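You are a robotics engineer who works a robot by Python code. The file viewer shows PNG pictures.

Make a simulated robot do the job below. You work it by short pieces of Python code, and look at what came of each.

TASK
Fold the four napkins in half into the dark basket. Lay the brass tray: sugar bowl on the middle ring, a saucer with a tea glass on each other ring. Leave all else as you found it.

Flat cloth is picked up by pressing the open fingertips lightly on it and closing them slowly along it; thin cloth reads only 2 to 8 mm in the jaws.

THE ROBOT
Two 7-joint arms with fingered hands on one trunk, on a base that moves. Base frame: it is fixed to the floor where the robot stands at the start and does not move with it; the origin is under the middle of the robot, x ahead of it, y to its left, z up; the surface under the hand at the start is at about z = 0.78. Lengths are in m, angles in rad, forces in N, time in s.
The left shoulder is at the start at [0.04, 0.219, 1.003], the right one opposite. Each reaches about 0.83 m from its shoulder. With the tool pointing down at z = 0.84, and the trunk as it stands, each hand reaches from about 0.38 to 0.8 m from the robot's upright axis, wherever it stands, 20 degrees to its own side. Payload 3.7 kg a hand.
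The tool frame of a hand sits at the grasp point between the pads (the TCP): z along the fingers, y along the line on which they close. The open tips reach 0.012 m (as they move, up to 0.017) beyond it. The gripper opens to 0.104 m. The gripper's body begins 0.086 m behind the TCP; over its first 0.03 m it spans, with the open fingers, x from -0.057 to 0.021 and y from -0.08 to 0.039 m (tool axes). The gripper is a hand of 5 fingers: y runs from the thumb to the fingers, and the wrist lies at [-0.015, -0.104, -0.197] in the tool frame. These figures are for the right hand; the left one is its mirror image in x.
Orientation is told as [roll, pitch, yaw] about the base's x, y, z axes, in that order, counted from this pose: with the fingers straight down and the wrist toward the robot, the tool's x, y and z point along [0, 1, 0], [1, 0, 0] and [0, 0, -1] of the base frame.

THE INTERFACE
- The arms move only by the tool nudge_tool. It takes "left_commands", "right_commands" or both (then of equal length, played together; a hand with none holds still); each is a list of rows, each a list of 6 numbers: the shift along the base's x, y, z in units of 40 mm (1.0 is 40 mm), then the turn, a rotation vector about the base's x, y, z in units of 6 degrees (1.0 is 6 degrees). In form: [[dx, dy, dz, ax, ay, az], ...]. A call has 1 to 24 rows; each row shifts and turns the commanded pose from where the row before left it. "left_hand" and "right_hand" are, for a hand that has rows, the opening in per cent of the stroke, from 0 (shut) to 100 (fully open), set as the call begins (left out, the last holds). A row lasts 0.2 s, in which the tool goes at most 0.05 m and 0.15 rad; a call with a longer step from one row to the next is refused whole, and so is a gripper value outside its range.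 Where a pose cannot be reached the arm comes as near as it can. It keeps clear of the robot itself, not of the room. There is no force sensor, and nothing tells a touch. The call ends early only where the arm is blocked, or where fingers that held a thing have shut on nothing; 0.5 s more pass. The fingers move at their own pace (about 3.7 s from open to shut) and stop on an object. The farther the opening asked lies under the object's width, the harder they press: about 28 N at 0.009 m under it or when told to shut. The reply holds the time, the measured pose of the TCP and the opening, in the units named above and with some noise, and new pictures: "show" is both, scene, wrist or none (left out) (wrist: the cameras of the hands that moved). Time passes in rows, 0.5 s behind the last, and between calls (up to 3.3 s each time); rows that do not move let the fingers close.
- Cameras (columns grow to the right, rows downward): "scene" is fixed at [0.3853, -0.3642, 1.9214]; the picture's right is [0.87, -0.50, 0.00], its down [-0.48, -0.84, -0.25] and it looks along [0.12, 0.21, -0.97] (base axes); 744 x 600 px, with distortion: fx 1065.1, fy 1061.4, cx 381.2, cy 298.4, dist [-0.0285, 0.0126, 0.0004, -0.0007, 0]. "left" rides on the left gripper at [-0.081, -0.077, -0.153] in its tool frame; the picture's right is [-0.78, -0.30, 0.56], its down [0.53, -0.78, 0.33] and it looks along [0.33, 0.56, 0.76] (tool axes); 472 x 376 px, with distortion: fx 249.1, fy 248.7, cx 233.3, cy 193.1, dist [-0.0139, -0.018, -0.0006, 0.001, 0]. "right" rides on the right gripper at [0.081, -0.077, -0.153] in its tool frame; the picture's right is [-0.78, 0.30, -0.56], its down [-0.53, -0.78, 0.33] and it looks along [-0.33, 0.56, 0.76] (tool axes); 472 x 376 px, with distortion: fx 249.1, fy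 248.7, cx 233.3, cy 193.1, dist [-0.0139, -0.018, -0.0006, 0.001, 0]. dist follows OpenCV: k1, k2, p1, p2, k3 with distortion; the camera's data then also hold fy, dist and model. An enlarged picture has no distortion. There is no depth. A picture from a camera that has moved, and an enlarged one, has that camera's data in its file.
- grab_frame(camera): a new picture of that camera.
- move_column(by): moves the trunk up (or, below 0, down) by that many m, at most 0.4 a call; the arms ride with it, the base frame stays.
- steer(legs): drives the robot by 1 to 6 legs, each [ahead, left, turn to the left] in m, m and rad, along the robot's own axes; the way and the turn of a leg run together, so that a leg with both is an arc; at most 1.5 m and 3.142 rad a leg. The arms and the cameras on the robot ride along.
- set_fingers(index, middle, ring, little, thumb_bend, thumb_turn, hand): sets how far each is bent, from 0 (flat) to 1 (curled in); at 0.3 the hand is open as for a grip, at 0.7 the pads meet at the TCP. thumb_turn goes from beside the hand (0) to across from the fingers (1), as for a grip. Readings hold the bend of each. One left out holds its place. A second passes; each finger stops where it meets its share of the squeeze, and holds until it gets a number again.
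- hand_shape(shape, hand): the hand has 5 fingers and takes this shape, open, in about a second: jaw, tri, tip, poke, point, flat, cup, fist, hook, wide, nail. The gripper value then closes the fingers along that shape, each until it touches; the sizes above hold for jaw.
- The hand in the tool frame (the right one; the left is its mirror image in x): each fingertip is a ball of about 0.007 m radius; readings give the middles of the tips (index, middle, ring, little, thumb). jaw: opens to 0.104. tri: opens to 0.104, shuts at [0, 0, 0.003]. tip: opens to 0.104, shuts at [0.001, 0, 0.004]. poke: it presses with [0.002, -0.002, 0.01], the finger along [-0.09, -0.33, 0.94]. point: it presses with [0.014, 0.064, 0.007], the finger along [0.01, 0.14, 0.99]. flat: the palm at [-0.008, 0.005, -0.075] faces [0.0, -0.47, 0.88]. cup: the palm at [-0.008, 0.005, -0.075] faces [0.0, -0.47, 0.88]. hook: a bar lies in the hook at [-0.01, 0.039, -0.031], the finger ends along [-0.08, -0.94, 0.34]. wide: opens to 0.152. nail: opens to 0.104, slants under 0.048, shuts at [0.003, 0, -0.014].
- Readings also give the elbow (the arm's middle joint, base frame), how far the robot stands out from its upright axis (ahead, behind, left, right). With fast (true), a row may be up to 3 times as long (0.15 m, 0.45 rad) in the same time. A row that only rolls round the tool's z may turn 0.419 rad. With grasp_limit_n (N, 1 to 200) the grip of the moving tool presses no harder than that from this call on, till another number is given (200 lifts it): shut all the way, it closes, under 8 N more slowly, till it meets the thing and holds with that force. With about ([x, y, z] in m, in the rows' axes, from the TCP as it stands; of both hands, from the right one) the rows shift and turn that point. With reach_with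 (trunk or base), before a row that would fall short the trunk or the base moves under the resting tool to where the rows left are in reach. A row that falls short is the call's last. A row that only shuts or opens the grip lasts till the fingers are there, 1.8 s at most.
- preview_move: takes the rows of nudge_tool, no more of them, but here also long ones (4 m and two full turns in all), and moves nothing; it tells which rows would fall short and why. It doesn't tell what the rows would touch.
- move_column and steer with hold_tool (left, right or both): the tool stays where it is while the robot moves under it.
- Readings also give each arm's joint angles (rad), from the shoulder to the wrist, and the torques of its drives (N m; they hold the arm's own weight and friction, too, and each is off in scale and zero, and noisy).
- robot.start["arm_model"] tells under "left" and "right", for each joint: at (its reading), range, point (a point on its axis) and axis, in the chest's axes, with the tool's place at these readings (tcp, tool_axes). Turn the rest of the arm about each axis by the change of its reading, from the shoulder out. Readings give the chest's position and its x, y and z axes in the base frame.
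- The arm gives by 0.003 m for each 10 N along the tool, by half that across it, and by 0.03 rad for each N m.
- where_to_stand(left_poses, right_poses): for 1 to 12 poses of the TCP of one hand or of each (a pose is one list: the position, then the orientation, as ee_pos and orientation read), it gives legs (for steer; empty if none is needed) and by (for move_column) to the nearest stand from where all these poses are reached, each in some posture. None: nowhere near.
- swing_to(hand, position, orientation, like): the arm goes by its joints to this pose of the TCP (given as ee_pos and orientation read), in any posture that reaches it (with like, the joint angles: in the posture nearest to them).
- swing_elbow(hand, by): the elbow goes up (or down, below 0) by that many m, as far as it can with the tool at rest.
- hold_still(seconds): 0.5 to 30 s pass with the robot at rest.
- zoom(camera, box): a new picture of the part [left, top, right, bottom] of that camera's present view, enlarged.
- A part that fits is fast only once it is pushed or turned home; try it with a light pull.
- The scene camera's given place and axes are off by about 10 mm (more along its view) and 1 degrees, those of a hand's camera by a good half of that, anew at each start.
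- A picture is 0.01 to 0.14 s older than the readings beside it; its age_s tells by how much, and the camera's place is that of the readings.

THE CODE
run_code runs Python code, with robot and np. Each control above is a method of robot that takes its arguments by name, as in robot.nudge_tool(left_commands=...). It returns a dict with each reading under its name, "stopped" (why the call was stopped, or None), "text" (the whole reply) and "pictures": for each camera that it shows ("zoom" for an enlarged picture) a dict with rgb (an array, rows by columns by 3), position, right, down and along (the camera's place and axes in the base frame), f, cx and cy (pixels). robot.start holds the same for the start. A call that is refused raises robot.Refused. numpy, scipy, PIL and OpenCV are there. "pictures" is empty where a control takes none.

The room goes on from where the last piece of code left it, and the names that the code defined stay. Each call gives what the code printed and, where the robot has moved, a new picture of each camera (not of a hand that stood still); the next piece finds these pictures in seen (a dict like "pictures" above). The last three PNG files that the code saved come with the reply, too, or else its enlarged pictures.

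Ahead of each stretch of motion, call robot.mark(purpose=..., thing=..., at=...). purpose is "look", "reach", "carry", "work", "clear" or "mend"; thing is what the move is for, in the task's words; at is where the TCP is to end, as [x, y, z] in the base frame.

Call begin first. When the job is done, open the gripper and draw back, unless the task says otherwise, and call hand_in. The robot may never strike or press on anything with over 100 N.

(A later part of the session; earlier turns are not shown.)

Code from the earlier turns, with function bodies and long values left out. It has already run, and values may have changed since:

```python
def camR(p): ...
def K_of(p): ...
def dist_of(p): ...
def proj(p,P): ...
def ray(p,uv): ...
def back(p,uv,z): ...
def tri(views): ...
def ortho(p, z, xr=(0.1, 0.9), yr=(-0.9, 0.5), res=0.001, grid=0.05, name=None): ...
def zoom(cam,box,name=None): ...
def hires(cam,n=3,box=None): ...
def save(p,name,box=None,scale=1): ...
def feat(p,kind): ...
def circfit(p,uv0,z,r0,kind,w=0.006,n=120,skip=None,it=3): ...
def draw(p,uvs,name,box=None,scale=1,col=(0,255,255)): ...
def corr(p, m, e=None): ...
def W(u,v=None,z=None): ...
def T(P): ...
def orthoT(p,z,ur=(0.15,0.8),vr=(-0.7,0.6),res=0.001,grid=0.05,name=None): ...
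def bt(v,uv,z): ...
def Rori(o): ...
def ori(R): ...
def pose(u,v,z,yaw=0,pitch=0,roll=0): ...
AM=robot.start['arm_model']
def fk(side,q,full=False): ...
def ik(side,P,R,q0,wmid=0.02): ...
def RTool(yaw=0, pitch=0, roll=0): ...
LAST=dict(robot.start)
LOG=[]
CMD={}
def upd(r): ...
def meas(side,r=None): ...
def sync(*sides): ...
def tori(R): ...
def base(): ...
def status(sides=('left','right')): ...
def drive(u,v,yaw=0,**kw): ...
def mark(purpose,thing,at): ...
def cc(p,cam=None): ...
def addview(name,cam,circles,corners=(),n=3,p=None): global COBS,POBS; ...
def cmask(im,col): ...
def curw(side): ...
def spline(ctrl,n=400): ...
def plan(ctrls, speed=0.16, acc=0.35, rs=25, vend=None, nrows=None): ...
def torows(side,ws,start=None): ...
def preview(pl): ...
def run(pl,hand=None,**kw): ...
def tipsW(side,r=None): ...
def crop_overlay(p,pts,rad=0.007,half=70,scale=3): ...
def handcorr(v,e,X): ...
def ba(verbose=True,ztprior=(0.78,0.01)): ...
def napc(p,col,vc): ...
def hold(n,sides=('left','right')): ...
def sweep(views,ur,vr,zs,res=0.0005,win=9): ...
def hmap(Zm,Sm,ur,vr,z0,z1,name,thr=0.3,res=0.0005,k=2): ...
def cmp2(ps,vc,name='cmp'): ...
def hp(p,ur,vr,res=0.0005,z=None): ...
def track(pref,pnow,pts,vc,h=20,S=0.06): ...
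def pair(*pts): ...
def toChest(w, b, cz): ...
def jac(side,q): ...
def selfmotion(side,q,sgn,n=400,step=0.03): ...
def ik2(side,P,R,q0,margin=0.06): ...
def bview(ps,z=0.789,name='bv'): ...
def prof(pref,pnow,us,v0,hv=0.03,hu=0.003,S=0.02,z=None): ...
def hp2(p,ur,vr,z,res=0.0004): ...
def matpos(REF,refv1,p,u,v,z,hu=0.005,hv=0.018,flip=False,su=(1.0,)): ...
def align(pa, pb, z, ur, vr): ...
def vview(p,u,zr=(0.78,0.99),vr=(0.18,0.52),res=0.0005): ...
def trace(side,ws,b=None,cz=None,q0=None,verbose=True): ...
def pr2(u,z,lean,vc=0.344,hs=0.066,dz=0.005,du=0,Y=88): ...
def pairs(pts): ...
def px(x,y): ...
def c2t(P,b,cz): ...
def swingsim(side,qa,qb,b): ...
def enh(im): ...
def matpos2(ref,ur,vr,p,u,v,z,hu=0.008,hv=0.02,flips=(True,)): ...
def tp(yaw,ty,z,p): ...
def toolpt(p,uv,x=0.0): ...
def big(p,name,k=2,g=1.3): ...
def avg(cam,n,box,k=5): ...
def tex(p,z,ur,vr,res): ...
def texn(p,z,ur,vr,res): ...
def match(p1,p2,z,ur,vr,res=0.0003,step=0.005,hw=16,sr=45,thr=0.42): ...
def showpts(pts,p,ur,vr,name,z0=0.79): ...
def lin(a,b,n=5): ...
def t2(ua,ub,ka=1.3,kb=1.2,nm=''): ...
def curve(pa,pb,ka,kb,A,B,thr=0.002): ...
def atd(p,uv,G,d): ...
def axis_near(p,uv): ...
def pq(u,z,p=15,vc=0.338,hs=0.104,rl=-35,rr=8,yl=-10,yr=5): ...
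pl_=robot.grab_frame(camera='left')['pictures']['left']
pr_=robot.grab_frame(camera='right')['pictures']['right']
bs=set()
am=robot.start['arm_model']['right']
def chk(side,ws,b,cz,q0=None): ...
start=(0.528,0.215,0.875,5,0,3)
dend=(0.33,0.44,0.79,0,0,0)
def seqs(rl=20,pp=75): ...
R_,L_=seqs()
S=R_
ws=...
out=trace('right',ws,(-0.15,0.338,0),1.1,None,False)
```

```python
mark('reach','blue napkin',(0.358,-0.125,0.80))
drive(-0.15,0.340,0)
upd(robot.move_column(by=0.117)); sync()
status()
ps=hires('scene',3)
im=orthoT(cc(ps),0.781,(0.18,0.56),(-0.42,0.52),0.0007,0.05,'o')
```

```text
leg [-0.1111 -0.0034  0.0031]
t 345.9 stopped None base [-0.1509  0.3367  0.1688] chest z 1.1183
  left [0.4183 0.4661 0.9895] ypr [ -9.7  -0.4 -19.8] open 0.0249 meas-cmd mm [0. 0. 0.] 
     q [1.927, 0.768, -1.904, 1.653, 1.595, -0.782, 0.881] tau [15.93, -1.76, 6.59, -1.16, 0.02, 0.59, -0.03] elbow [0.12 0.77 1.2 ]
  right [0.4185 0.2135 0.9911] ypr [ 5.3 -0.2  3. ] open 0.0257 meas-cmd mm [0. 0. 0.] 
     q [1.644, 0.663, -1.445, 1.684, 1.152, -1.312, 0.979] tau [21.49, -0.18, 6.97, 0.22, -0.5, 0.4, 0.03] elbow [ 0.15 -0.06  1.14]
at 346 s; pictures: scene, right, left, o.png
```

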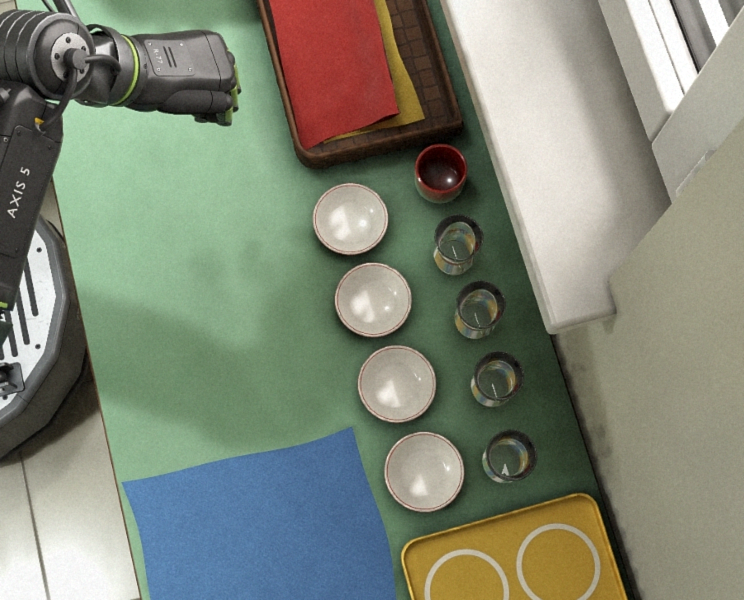

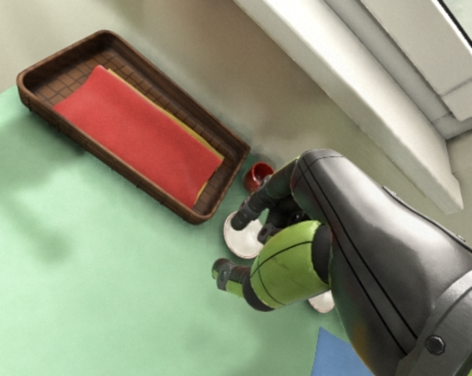

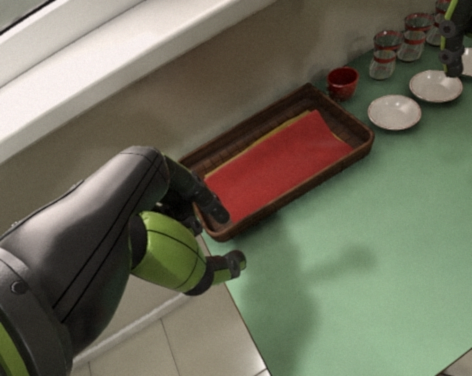

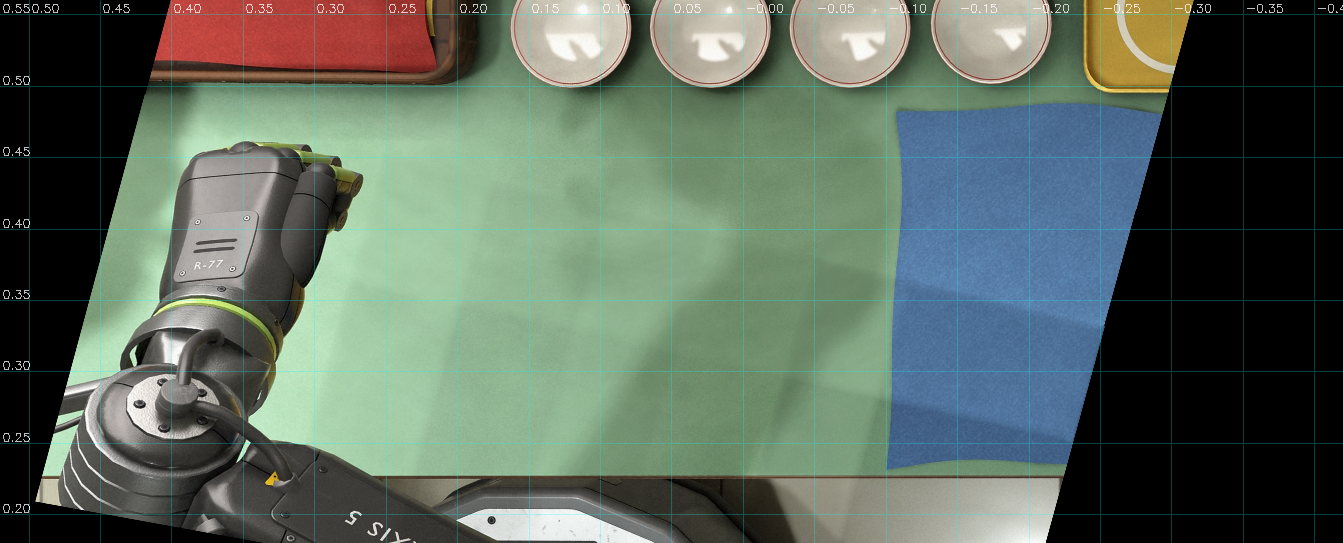

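```python
pl=plan({'right':[(0.375,-0.08,0.92,0,0,0),(0.358,-0.124,0.85,0,0,0),(0.358,-0.124,0.797,0,0,0)]},speed=0.17,vend=(0.05,0.015))
r=preview(pl)
if 'every row' in r['text']:
    run(pl,hand=100); status(['right']); print(T(tipsW('right')), LAST['right_bend'])
    pr_=hires('right',2); save(pr_,'r')
```

```text
preview rows 16 : every row is in reach
right fingertips at the last pose, as now bent (base frame): [[0.334, -0.214, 0.794], [0.309, -0.217, 0.845], [0.302, -0.232, 0.853], [0.298, -0.242, 0.86], [0.295, -0.204, 0.795]]
t 350.2 stopped None base [-0.151   0.3367  0.1688] chest z 1.1202
  right [ 0.3581 -0.1238  0.7982] ypr [0.2 0.2 0. ] open 0.0959 meas-cmd mm [0.1 0.2 1.2] 
     q [1.251, 1.332, -1.581, 1.553, 1.257, -0.625, 0.38] tau [14.02, 3.17, 7.09, 1.27, -0.13, 0.6, 0.06] elbow [-0.02 -0.18  1.09]
[[ 0.4157 -0.1233  0.7954]
 [ 0.3539 -0.1334  0.8452]
 [ 0.3512 -0.1491  0.8525]
 [ 0.3504 -0.1595  0.8599]
 [ 0.2996 -0.1234  0.7965]] [0.31, 0.93, 0.95, 0.96, 0.34, 0.98]
at 351 s; pictures: scene, right, r.png
```

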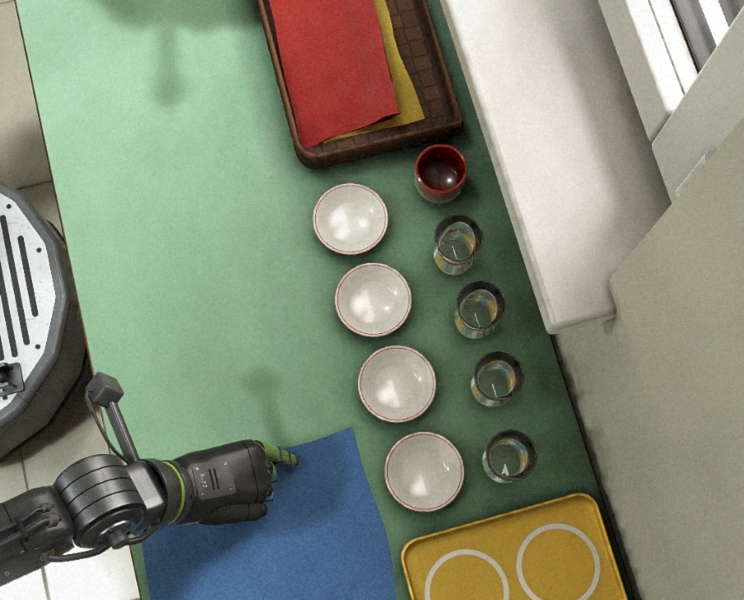

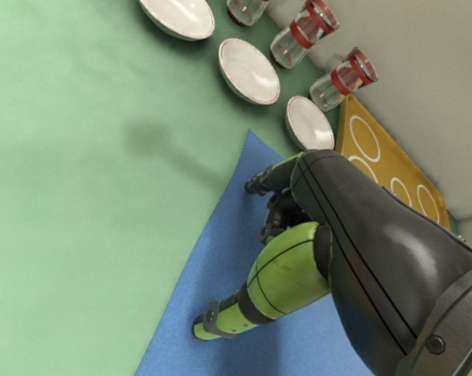

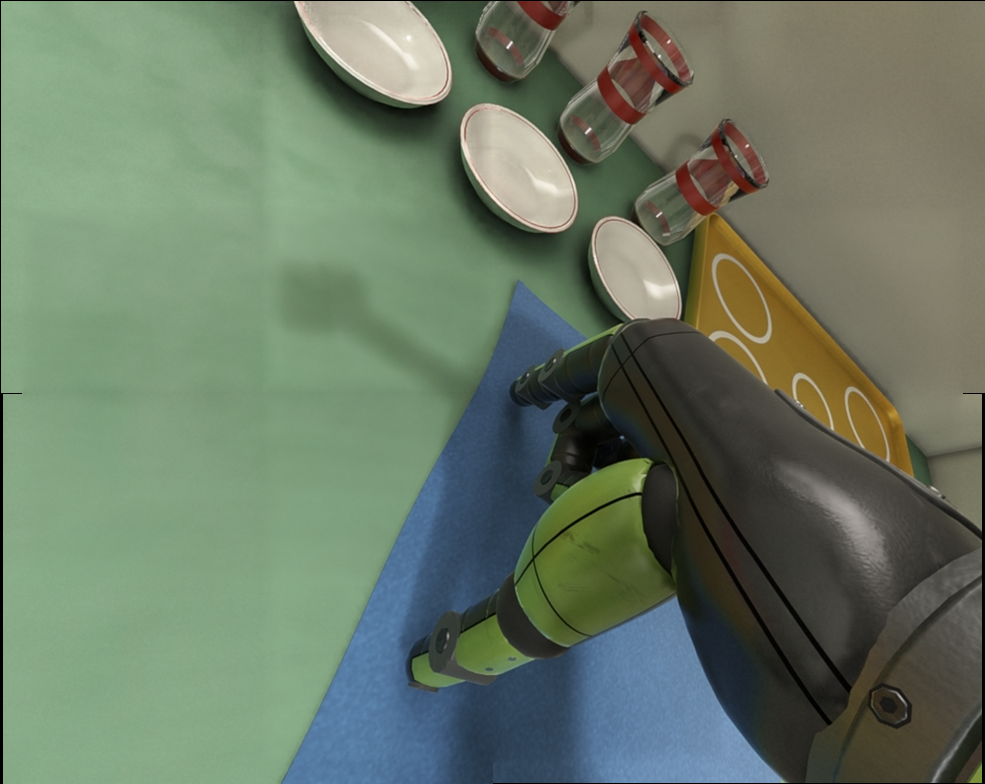

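```python
mark('work','blue napkin',(0.325,0.44,0.789))
tau0=np.array(LAST['right_joint torques'])
pl=plan({'right':[(0.358,-0.124,0.7878,0,0.4,0)]},speed=0.03,nrows=2)
run(pl); status(['right']); print(T(tipsW('right'))[[0,4]], LAST['right_bend'], np.array(LAST['right_joint torques'])-tau0)
```

```text
t 352.0 stopped None base [-0.151   0.3368  0.1688] chest z 1.1204
  right [ 0.3583 -0.1237  0.7911] ypr [0.1 0.7 0.1] open 0.0961 meas-cmd mm [0.3 0.3 3.3] 
     q [1.232, 1.325, -1.585, 1.543, 1.248, -0.595, 0.387] tau [11.1, 3.09, 5.16, 1.04, -0.09, 0.41, 0.09] elbow [-0.02 -0.18  1.09]
[[ 0.4159 -0.1232  0.7888]
 [ 0.2998 -0.1232  0.7889]] [0.31, 0.93, 0.95, 0.96, 0.34, 0.98] [-2.92 -0.08 -1.93 -0.23  0.04 -0.19  0.03]
at 352 s; pictures: scene, right
```

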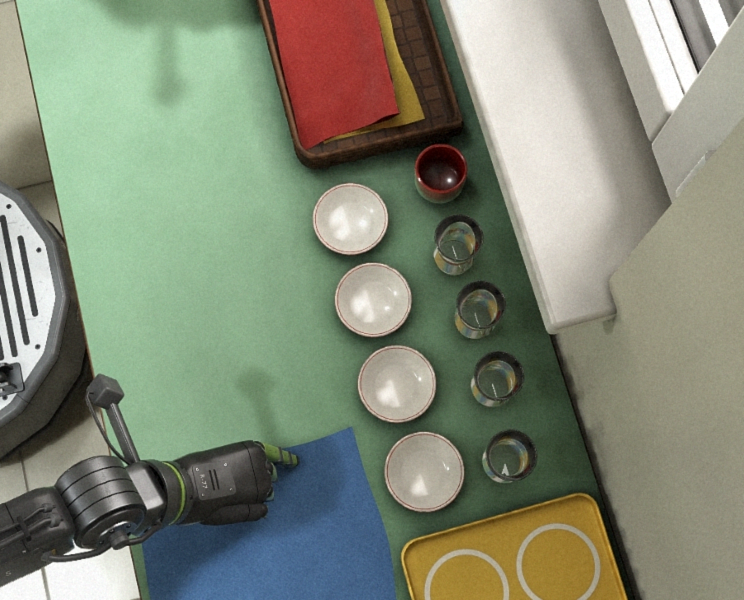

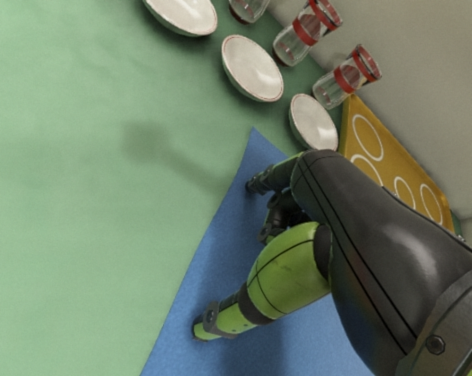

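```python
pl=plan({'right':[(0.346,0.09,0.7883,0,0.6,0)]},speed=0.13,acc=0.25)
r=preview(pl)
if 'every row' in r['text']:
    run(pl); status(['right']); print(T(tipsW('right'))[[0,4]], LAST['right_bend'])
    ps=hires('scene',3); im=orthoT(cc(ps),0.781,(0.18,0.56),(-0.3,0.3),0.0006,0.05,'o')
```

```text
preview rows 11 : every row is in reach
right fingertips at the last pose, as now bent (base frame): [[0.414, -0.014, 0.788], [0.35, -0.007, 0.836], [0.343, -0.022, 0.844], [0.34, -0.032, 0.851], [0.3, 0.015, 0.787]]
t 354.7 stopped None base [-0.151   0.3368  0.1688] chest z 1.1195
  right [0.3456 0.0911 0.7903] ypr [0.3 0.5 0. ] open 0.0865 meas-cmd mm [-0.4  1.1  2. ] 
     q [1.203, 1.038, -1.562, 1.944, 0.668, -1.019, 1.171] tau [15.01, 1.33, 5.55, 1.84, -0.33, 0.37, 0.07] elbow [ 0.05 -0.14  1.06]
[[0.4035 0.0919 0.788 ]
 [0.2898 0.0917 0.7879]] [0.31, 0.93, 0.95, 0.96, 0.38, 0.97]
at 356 s; pictures: scene, right, o.png
```

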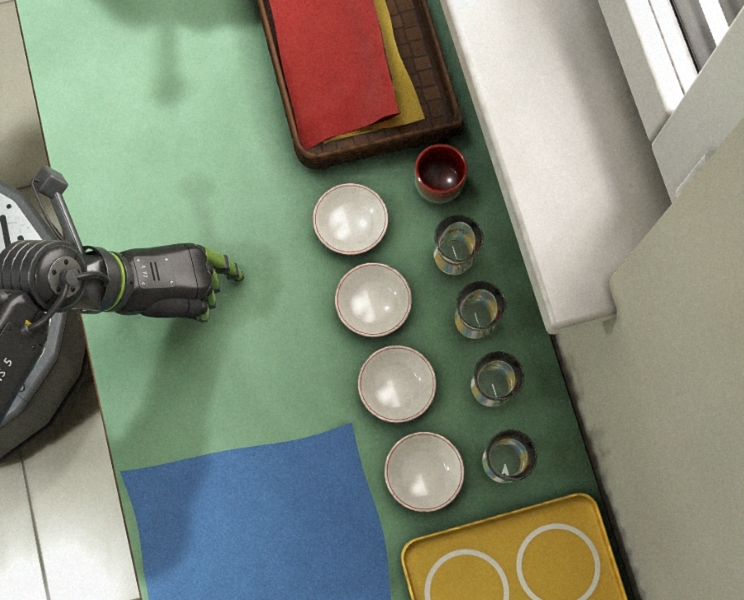

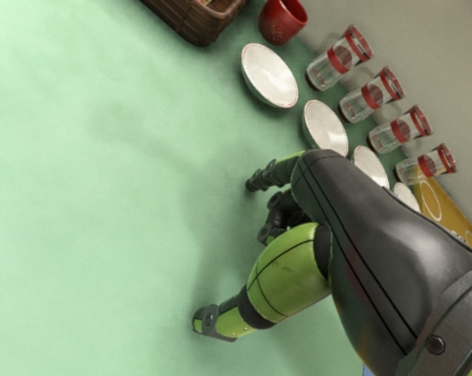

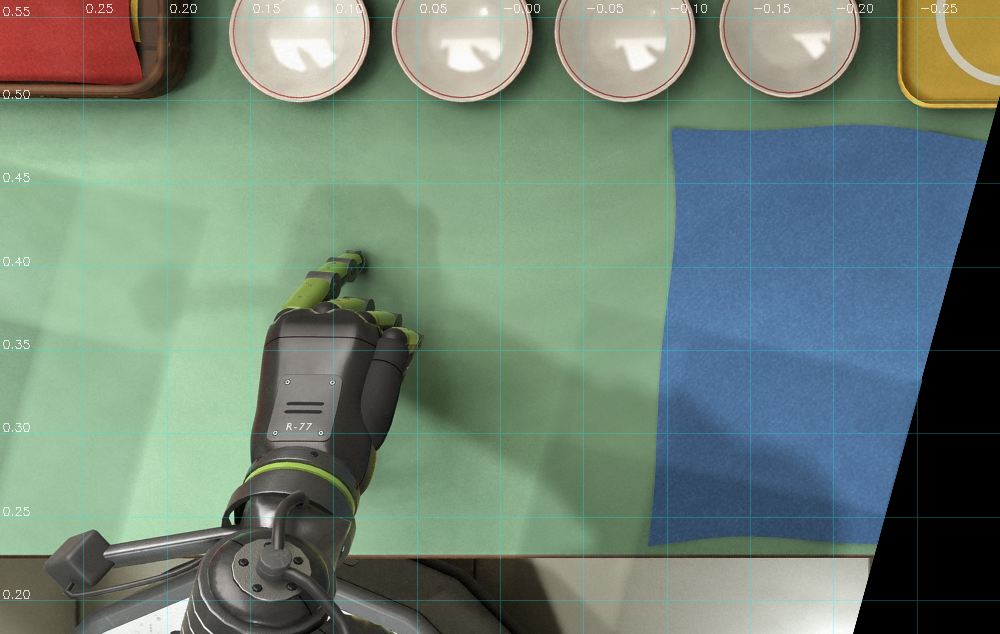

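```python
mark('mend','blue napkin',(0.27,-0.115,0.80))
pl=plan({'right':[(0.34,0.08,0.83,0,0,0),(0.28,-0.10,0.83,0,0,0),(0.27,-0.115,0.812,0,0,0)]},speed=0.17)
r=preview(pl)
if 'every row' in r['text']:
    run(pl,grasp_limit_n=4); upd(robot.hand_shape(shape='flat',hand='right'))
    status(['right']); print(np.array(LAST['right_fingertips'])); print(T(tipsW('right')), LAST['right_bend'])
```

```text
preview rows 10 : every row is in reach
right fingertips at the last pose, as now bent (base frame): [[0.288, -0.193, 0.811], [0.226, -0.186, 0.86], [0.219, -0.201, 0.868], [0.215, -0.212, 0.875], [0.178, -0.164, 0.812]]
t 359.7 stopped None base [-0.151   0.3367  0.1688] chest z 1.1193
  right [ 0.2698 -0.1144  0.8132] ypr [0.2 0.2 0.1] open 0.0 meas-cmd mm [-0.2  0.6  1.2] 
     q [1.157, 1.597, -1.531, 1.901, 1.119, -0.614, 0.538] tau [9.33, 3.83, 6.68, 1.1, -0.32, 0.78, 0.05] elbow [-0.1  -0.2   1.12]
[[ 0.0102  0.0948 -0.0232]
 [-0.0121  0.0994 -0.0123]
 [-0.0322  0.0935 -0.0192]
 [-0.0538  0.0704 -0.0305]
 [ 0.0448  0.0534 -0.0453]]
[[ 0.3645 -0.104   0.8367]
 [ 0.3692 -0.1262  0.8258]
 [ 0.3633 -0.1464  0.8326]
 [ 0.3403 -0.168   0.8438]
 [ 0.3229 -0.0695  0.8587]] [0.0, 0.05, 0.04, 0.11, 0.72, 0.15]
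at 360 s; pictures: scene, right
```

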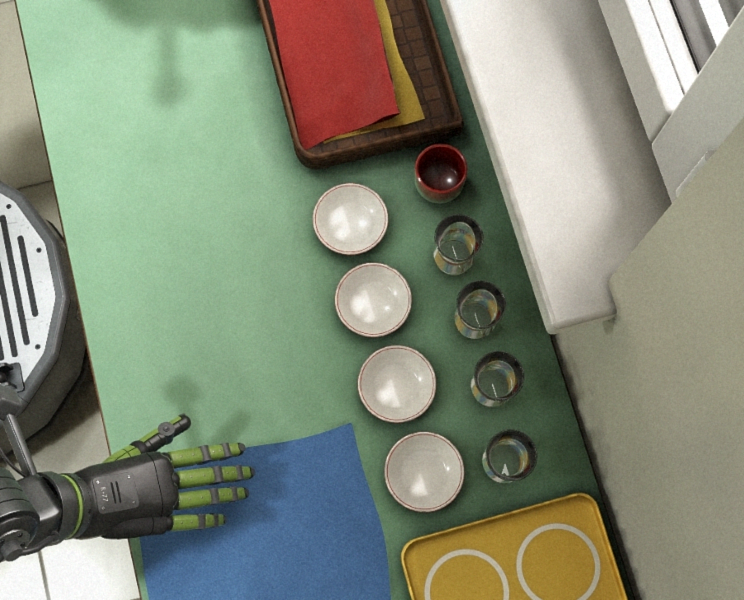

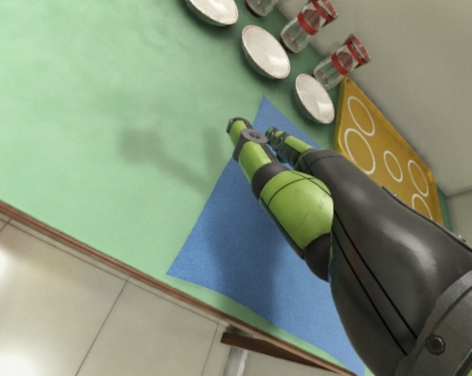

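```python
pl=plan({'right':[(0.268,-0.135,0.795,0,0,0),(0.268,-0.135,0.7792,0,0,0)]},speed=0.08,vend=(0.03,0.005))
run(pl,grasp_limit_n=4); tau0=np.array(LAST['right_joint torques']); status(['right']); print(T(tipsW('right'))[:3], LAST['right_bend'])
upd(robot.set_fingers(index=0.22,middle=0.2,ring=0.22,hand='right'))
status(['right']); print(T(tipsW('right'))[:3], LAST['right_bend'], np.array(LAST['right_joint torques'])-tau0)
ps=hires('scene',3,[100,400,420,600]); im=orthoT(cc(ps),0.781,(0.18,0.52),(-0.3,0.05),0.0004,0.05,'o')
```

```text
t 361.0 stopped None base [-0.1509  0.3368  0.1688] chest z 1.1193
  right [ 0.2673 -0.1351  0.78  ] ypr [0.1 0.2 0.1] open 0.0959 meas-cmd mm [-0.7 -0.1  0.8] 
     q [1.096, 1.574, -1.573, 1.805, 1.126, -0.494, 0.496] tau [8.5, 4.11, 6.03, 0.69, -0.08, 0.83, 0.03] elbow [-0.1  -0.2   1.11]
[[ 0.3629 -0.1243  0.8052]
 [ 0.3731 -0.1455  0.7986]
 [ 0.3645 -0.1676  0.8039]] [0.0, 0.0, 0.0, 0.0, 0.32, 0.0]
t 362.3 stopped None base [-0.151   0.3367  0.1688] chest z 1.1193
  right [ 0.2675 -0.1348  0.78  ] ypr [0.1 0.3 0.1] open 0.0396 meas-cmd mm [-0.5  0.2  0.8] 
     q [1.096, 1.574, -1.573, 1.805, 1.124, -0.494, 0.497] tau [8.86, 4.74, 6.23, 1.01, -0.25, 0.72, 0.09] elbow [-0.1  -0.2   1.11]
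[[ 0.3604 -0.1255  0.8014]
 [ 0.3619 -0.1458  0.789 ]
 [ 0.3544 -0.1651  0.7937]] [0.04, 0.08, 0.08, 0.0, 0.7, 0.01] [ 0.36  0.63  0.2   0.32 -0.17 -0.11  0.06]
at 362 s; pictures: scene, right, o.png
```

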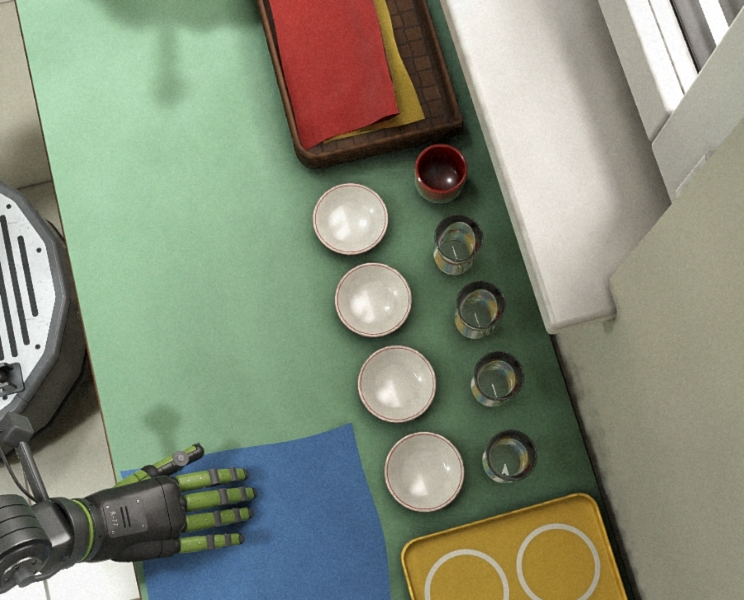

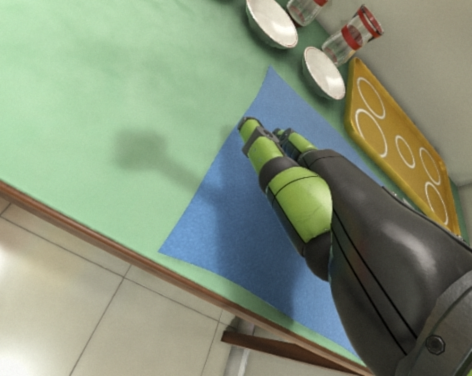

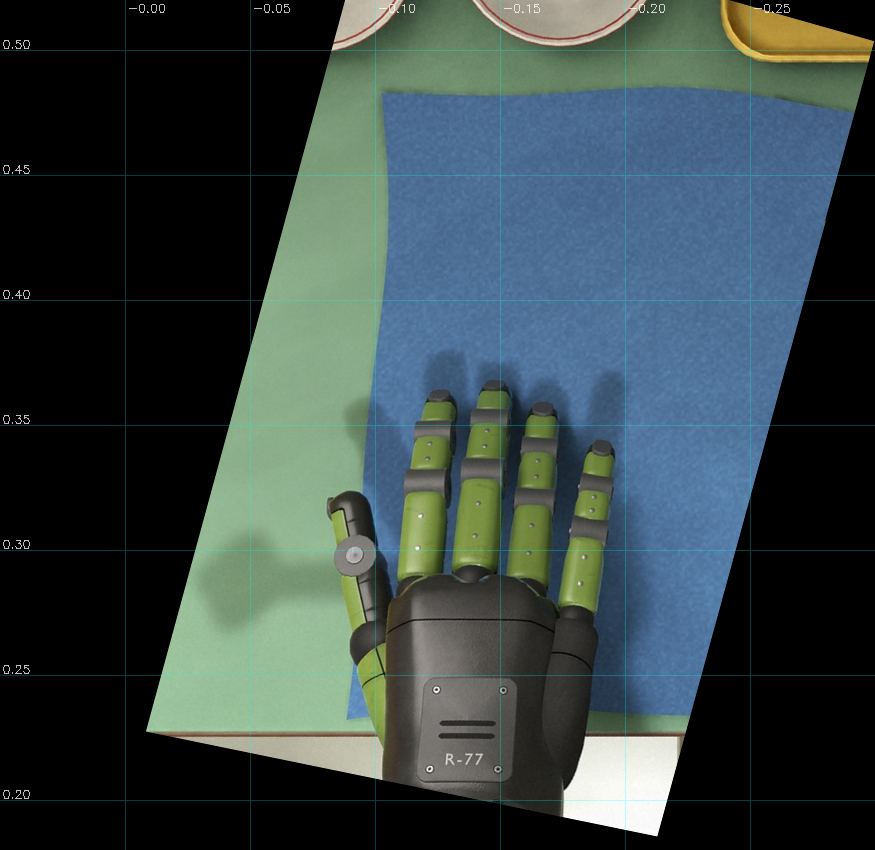

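```python
mark('work','blue napkin',(0.235,0.40,0.779))
pl=plan({'right':[(0.266,-0.095,0.7792,0,0,0)]},speed=0.04,acc=0.15)
run(pl); status(['right']); print(T(tipsW('right'))[:3], LAST['right_bend'], np.array(LAST['right_joint torques'])-tau0)
ps=hires('scene',3,[100,360,420,600]); im=orthoT(cc(ps),0.781,(0.18,0.52),(-0.3,0.05),0.0004,0.05,'o')
```

```text
t 364.2 stopped None base [-0.151   0.3367  0.1688] chest z 1.1193
  right [ 0.2655 -0.0958  0.7812] ypr [-0.2  0.6  0. ] open 0.0396 meas-cmd mm [-0.5 -0.8  2. ] 
     q [1.082, 1.555, -1.562, 1.922, 0.909, -0.562, 0.745] tau [6.91, 2.97, 4.64, 2.69, 0.02, 0.61, 0.06] elbow [-0.09 -0.2   1.11]
[[ 0.3523 -0.0868  0.7976]
 [ 0.3561 -0.1108  0.7886]
 [ 0.3531 -0.1261  0.7944]] [0.09, 0.11, 0.08, 0.0, 0.72, 0.06] [-1.59 -1.14 -1.39  2.    0.1  -0.22  0.03]
at 364 s; pictures: scene, right, o.png
```

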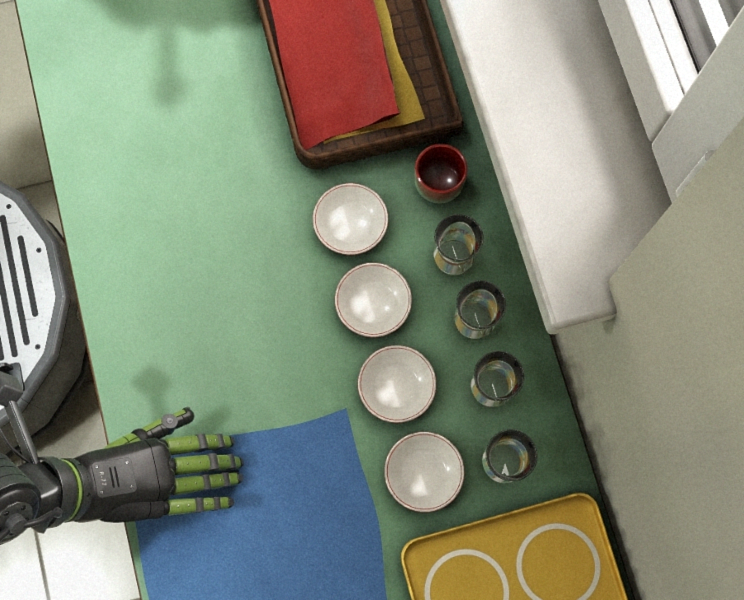

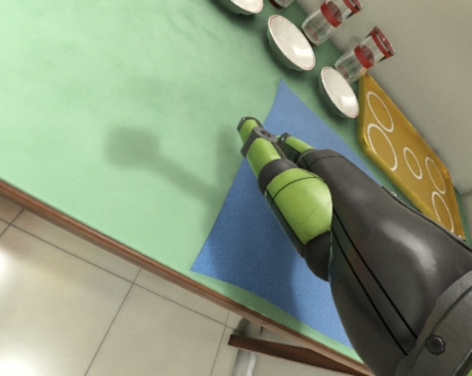

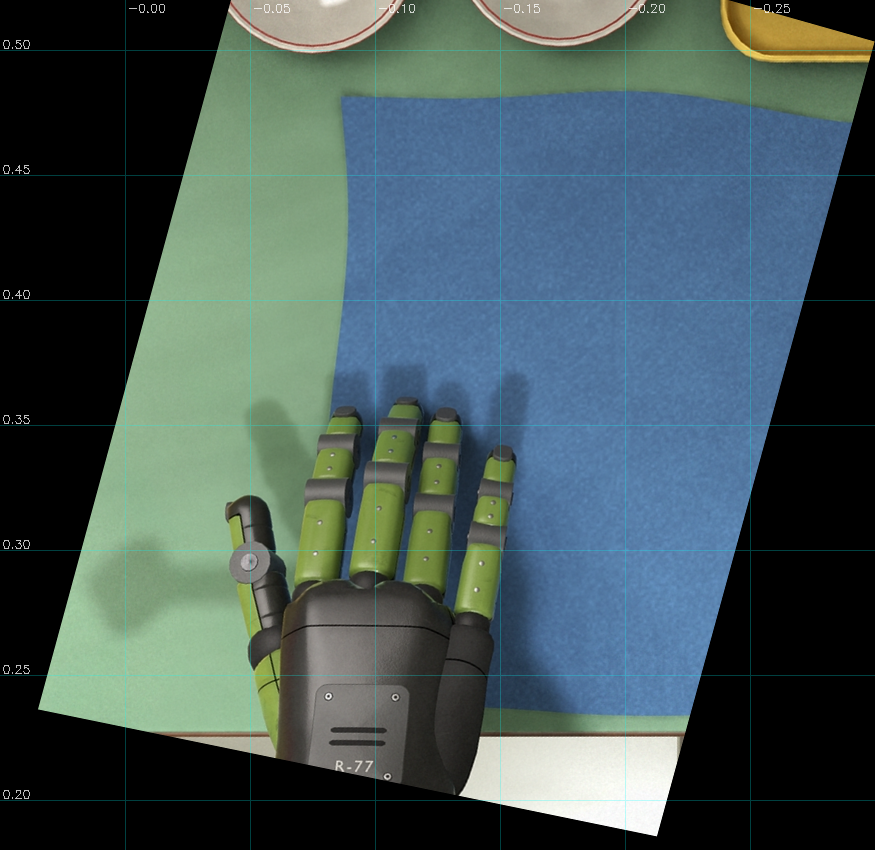

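```python
pl=plan({'right':[(0.266,-0.095,0.7812,0,0,0)]},speed=0.04,nrows=2)
run(pl,grasp_limit_n=1); status(['right']); print(T(tipsW('right'))[:3], LAST['right_bend'], np.array(LAST['right_joint torques'])-tau0)
print(LAST['text'])
```

```text
t 365.0 stopped None base [-0.1509  0.3368  0.1688] chest z 1.1193
  right [ 0.2654 -0.0947  0.782 ] ypr [0.1 0.3 0.2] open 0.0396 meas-cmd mm [-0.6  0.3  0.8] 
     q [1.086, 1.553, -1.56, 1.922, 0.925, -0.567, 0.73] tau [9.19, 3.94, 5.97, 1.73, -0.1, 0.52, -0.01] elbow [-0.09 -0.2   1.11]
[[ 0.3517 -0.0855  0.7975]
 [ 0.3552 -0.108   0.7893]
 [ 0.3533 -0.1247  0.7945]] [0.1, 0.11, 0.08, 0.0, 0.72, 0.06] [ 0.69 -0.17 -0.06  1.04 -0.02 -0.31 -0.04]
time: 365.0
left_ee_pos: [0.5213, 0.3442, 0.991]
left_orientation: [-0.344, 0.007, -0.424]
left_opening: 0.0249
left_shape: tip
left_bend: [0.6, 0.93, 0.95, 0.96, 0.61, 1.0]
left_fingertips: [[-0.0002, 0.0204, 0.0046], [0.0088, -0.0033, -0.0474], [0.0242, -0.0069, -0.0548], [0.0357, -0.0082, -0.0616], [-0.0002, -0.0204, 0.004]]
left_joint angles: [1.923, 0.764, -1.902, 1.649, 1.597, -0.782, 0.88]
left_joint torques: [15.95, -1.69, 6.2, -1.19, -0.09, 0.68, 0.08]
left_elbow: [0.3062, 0.711, 1.197]
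right_ee_pos: [0.2331, -0.1583, 0.782]
right_orientation: [0.004, -0.005, -0.253]
right_opening: 0.0396
right_shape: fingers
right_bend: [0.1, 0.11, 0.08, 0.0, 0.72, 0.06]
right_fingertips: [[0.0091, 0.0864, -0.015], [-0.0134, 0.0898, -0.0069], [-0.0301, 0.0879, -0.0122], [-0.0554, 0.0756, -0.0362], [0.0419, 0.0552, -0.0472]]
right_joint angles: [1.086, 1.553, -1.56, 1.922, 0.925, -0.567, 0.73]
right_joint torques: [9.19, 3.94, 5.97, 1.73, -0.1, 0.52, -0.01]
right_elbow: [-0.137, -0.1673, 1.108]
right joints allow a turn about the tool's z of: [2.618, 0.0]
trunk travel left (down, up): [-0.357, 0.114]
robot x, y, heading: [-0.0615, 0.3639, -0.251]
stands out: [0.62, 0.37, 0.5, 0.6]
chest position: [-0.0612, 0.3662, 1.1193]
chest axes: [[0.9677, -0.2522, -0.0014], [0.2522, 0.9677, 0.001], [0.0011, -0.0013, 1.0]]
at 365 s; pictures: scene
```

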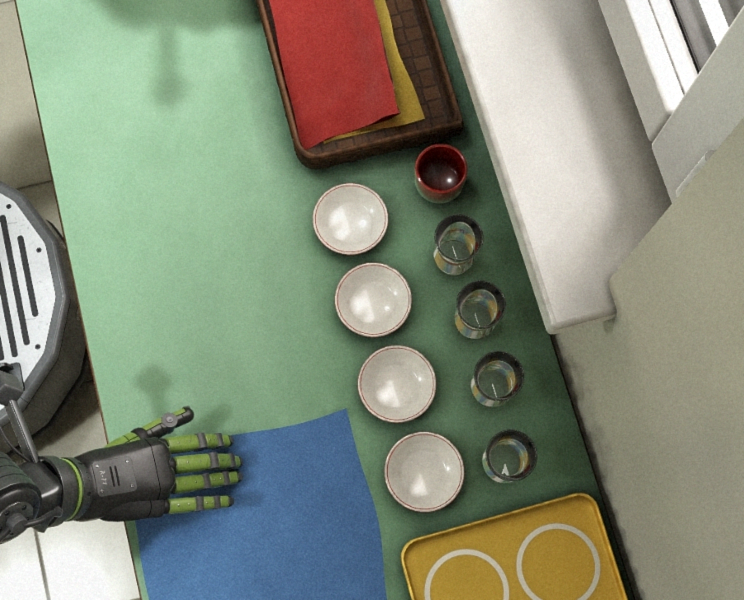

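```python
def edge_v(ps,u=0.44,vr=(-0.3,0.5),col='blue'):
    im=orthoT(cc(ps),0.781,(u-0.003,u+0.003),vr,0.0004,0).astype(float).mean(0)
    m=(im[:,2]>im[:,1]+10)&(im[:,2]>im[:,0]+30) if col=='blue' else (abs(im[:,1]-im[:,0])<14)&(im[:,1]>110)
    vs=np.arange(vr[1],vr[0],-0.0004); return (round(vs[m].max(),4),round(vs[m].min(),4)) if m.any() else None
print(edge_v(ps))
pl=plan({'right':[(0.2645,-0.065,0.7810,0,0,0)]},speed=0.04,acc=0.15)
run(pl); status(['right']); print(T(tipsW('right'))[:3], LAST['right_bend'], np.array(LAST['right_joint torques'])-tau0, LAST['right_fingertips'][1])
ps=hires('scene',3,[100,340,420,600]); im=orthoT(cc(ps),0.781,(0.18,0.52),(-0.3,0.05),0.0004,0.05,'o'); print(edge_v(ps))
```

```text
(np.float64(-0.0892), np.float64(-0.282))
t 366.3 stopped None base [-0.151   0.3367  0.1688] chest z 1.1193
  right [ 0.2642 -0.0647  0.7826] ypr [0.1 0.4 0.1] open 0.0396 meas-cmd mm [-0.3  0.3  1.6] 
     q [1.073, 1.524, -1.548, 1.998, 0.803, -0.635, 0.874] tau [7.57, 3.68, 5.23, 2.56, -0.21, 0.52, 0.09] elbow [-0.08 -0.19  1.1 ]
[[ 0.3505 -0.0555  0.7982]
 [ 0.3512 -0.078   0.7891]
 [ 0.3521 -0.0947  0.7954]] [0.1, 0.14, 0.08, 0.0, 0.72, 0.06] [-0.93 -0.43 -0.8   1.87 -0.13 -0.31  0.06] [-0.0134, 0.087, -0.0059]
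(np.float64(-0.0884), np.float64(-0.282))
at 366 s; pictures: scene, right, o.png
```

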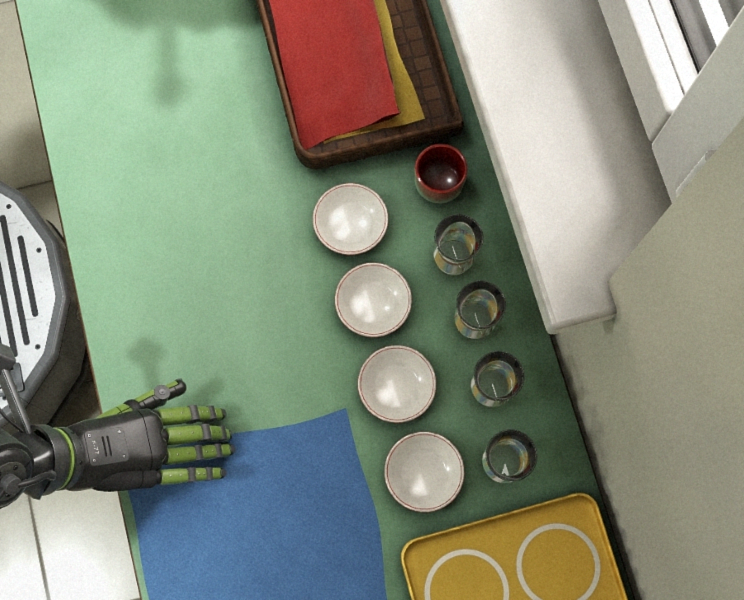

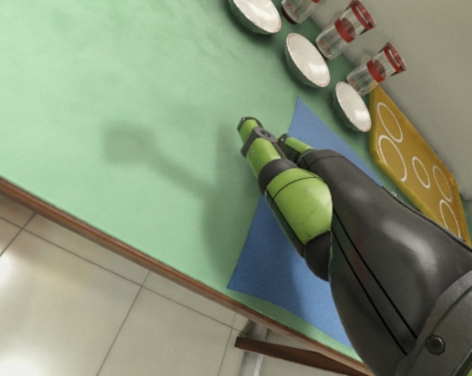

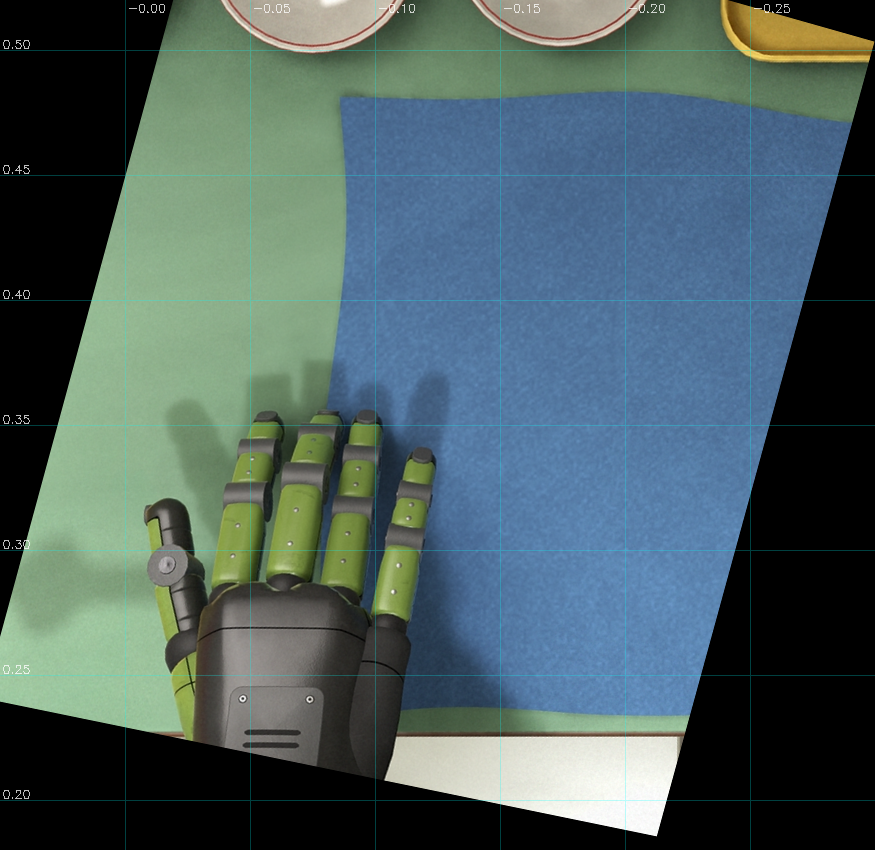

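```python
mark('mend','blue napkin',(0.268,-0.125,0.775))
pl=plan({'right':[(0.265,-0.068,0.797,0,0,0),(0.268,-0.122,0.797,0,0,0),(0.268,-0.122,0.787,0,0,0)]},speed=0.1)
run(pl,grasp_limit_n=20)
upd(robot.set_fingers(index=0.15,middle=0.065,ring=0.105,hand='right'))
status(['right']); print(T(tipsW('right'))[:3], LAST['right_bend']); print(np.array(LAST['right_fingertips']))
tau0=np.array(LAST['right_joint torques'])
```

```text
t 369.0 stopped None base [-0.151   0.3367  0.1688] chest z 1.1193
  right [ 0.267  -0.1216  0.7876] ypr [0.1 0.2 0.1] open 0.0407 meas-cmd mm [-1.   0.4  0.6] 
     q [1.07, 1.578, -1.524, 1.855, 1.077, -0.534, 0.559] tau [9.35, 4.25, 6.4, 0.83, -0.25, 0.68, 0.05] elbow [-0.1  -0.2   1.11]
[[ 0.3468 -0.1129  0.7962]
 [ 0.3642 -0.1332  0.7985]
 [ 0.3533 -0.1532  0.8014]] [0.14, 0.06, 0.1, 0.0, 0.34, 0.06]
[[ 0.0087  0.0798 -0.0083]
 [-0.0117  0.0972 -0.0105]
 [-0.0316  0.0863 -0.0135]
 [-0.0554  0.0756 -0.0362]
 [ 0.0419  0.0552 -0.0472]]
at 369 s; pictures: scene, right
```

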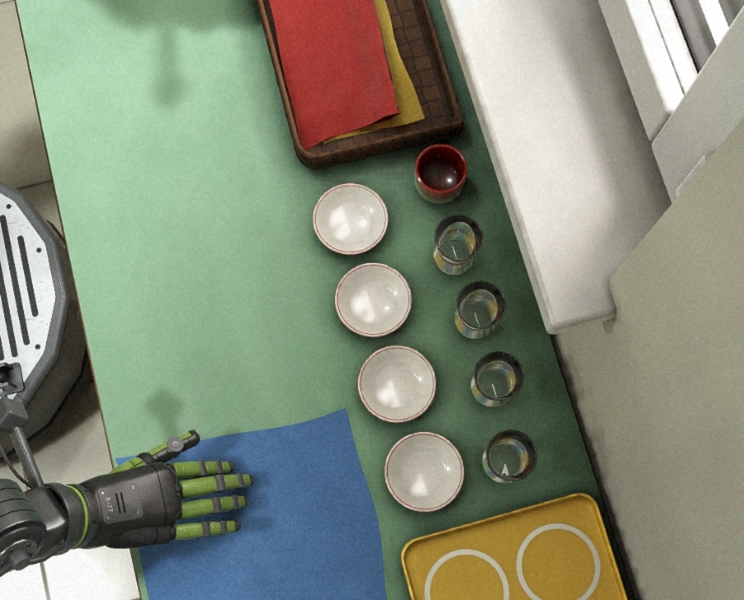

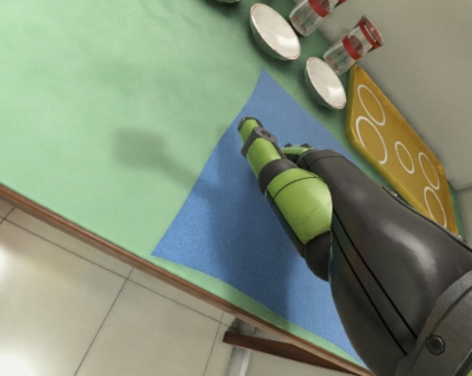

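```python
mark('work','blue napkin',(0.235,0.40,0.776))
pl=plan({'right':[(0.268,-0.122,0.7752,0,0,0)]},speed=0.04,nrows=2)
run(pl); status(['right']); print(T(tipsW('right'))[:3], LAST['right_bend'], np.array(LAST['right_joint torques'])-tau0)
dz=T(meas('right')[0]-CMD['right'][0])[2]
if dz<0.0055:
    pl=plan({'right':[(0.265,-0.072,0.7752,0,0,0)]},speed=0.05,acc=0.15)
    run(pl); status(['right']); print(T(tipsW('right'))[:3], LAST['right_bend'], np.array(LAST['right_joint torques'])-tau0)
ps=hires('scene',3,[100,340,420,600]); im=orthoT(cc(ps),0.781,(0.18,0.52),(-0.3,0.05),0.0004,0.05,'o'); print(edge_v(ps))
```

```text
t 369.9 stopped None base [-0.151   0.3368  0.1688] chest z 1.1195
  right [ 0.2672 -0.1216  0.7789] ypr [0.2 0.9 0.1] open 0.0407 meas-cmd mm [-0.8  0.4  3.7] 
     q [1.049, 1.567, -1.538, 1.84, 1.038, -0.496, 0.59] tau [6.94, 4.22, 4.73, 0.31, -0.31, 0.43, 0.12] elbow [-0.09 -0.2   1.11]
[[ 0.347  -0.1123  0.7891]
 [ 0.3651 -0.1322  0.7921]
 [ 0.3534 -0.1529  0.7937]] [0.14, 0.06, 0.1, 0.0, 0.34, 0.06] [-2.41 -0.03 -1.67 -0.52 -0.06 -0.25  0.07]
t 371.6 stopped None base [-0.1509  0.3367  0.1688] chest z 1.1193
  right [ 0.2652 -0.0725  0.7777] ypr [-0.2  0.6  0.2] open 0.0418 meas-cmd mm [ 0.2 -0.5  2.5] 
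     q [1.03, 1.525, -1.52, 1.972, 0.805, -0.607, 0.864] tau [7.1, 3.74, 4.49, 3.16, -0.12, 0.68, 0.06] elbow [-0.08 -0.2   1.1 ]
[[ 0.347  -0.0665  0.7886]
 [ 0.3631 -0.0838  0.7904]
 [ 0.3512 -0.1045  0.7921]] [0.12, 0.06, 0.1, 0.0, 0.34, 0.06] [-2.25 -0.51 -1.91  2.33  0.13  0.    0.01]
(np.float64(-0.0732), np.float64(-0.282))
at 372 s; pictures: scene, right, o.png
```

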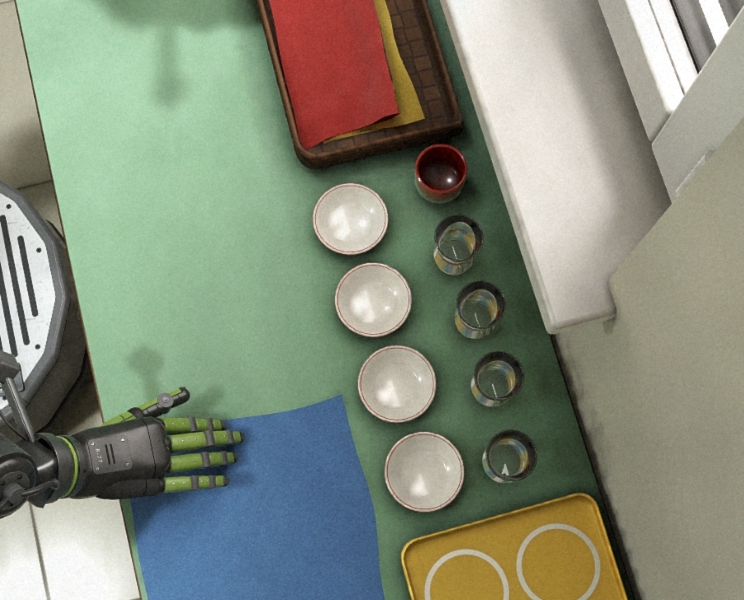

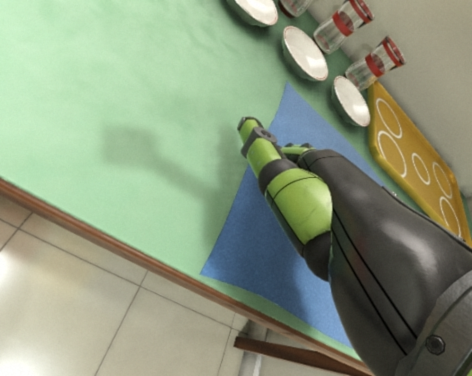

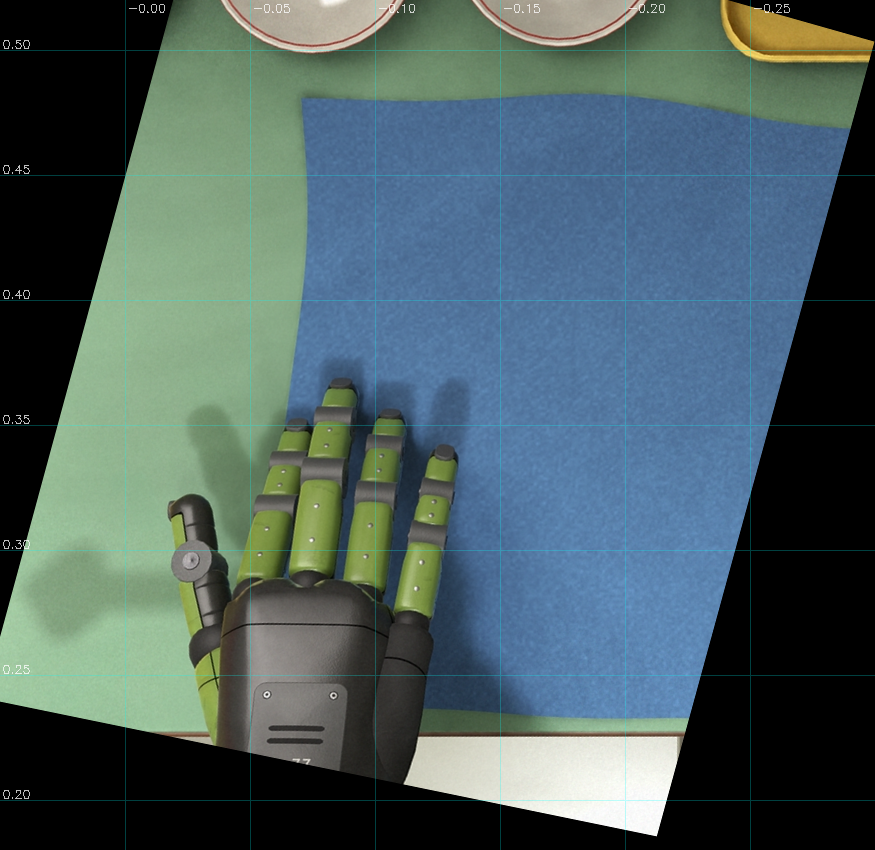

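```python
mark('reach','blue napkin',(0.255,-0.19,0.787))
pl=plan({'right':[(0.265,-0.075,0.80,0,0,0),(0.257,-0.19,0.80,0,0,0),(0.257,-0.19,0.786,0,0,0)]},speed=0.12)
r=preview(pl)
if 'every row' in r['text']:
    run(pl); status(['right']); print(T(tipsW('right'))[:3], LAST['right_bend']); tau0=np.array(LAST['right_joint torques'])
    pr_=hires('right',2); save(pr_,'r'); im=orthoT(cc(pr_),0.781,(0.18,0.52),(-0.45,0.0),0.0005,0.05,'o')
```

```text
preview rows 8 : every row is in reach
right fingertips at the last pose, as now bent (base frame): [[0.281, -0.263, 0.797], [0.293, -0.283, 0.799], [0.277, -0.3, 0.801], [0.26, -0.32, 0.823], [0.265, -0.223, 0.834]]
t 373.8 stopped None base [-0.151   0.3367  0.1688] chest z 1.1193
  right [ 0.2566 -0.1898  0.7866] ypr [0.1 0.3 0. ] open 0.0407 meas-cmd mm [-0.4  0.2  0.6] 
     q [1.004, 1.627, -1.482, 1.672, 1.478, -0.442, 0.106] tau [7.83, 5.43, 6.3, 0.15, -0.05, 0.87, 0.06] elbow [-0.11 -0.2   1.12]
[[ 0.337  -0.1819  0.7965]
 [ 0.3547 -0.2006  0.7988]
 [ 0.3429 -0.2213  0.8005]] [0.14, 0.06, 0.1, 0.0, 0.34, 0.06]
at 374 s; pictures: scene, right, r.png, o.png
```

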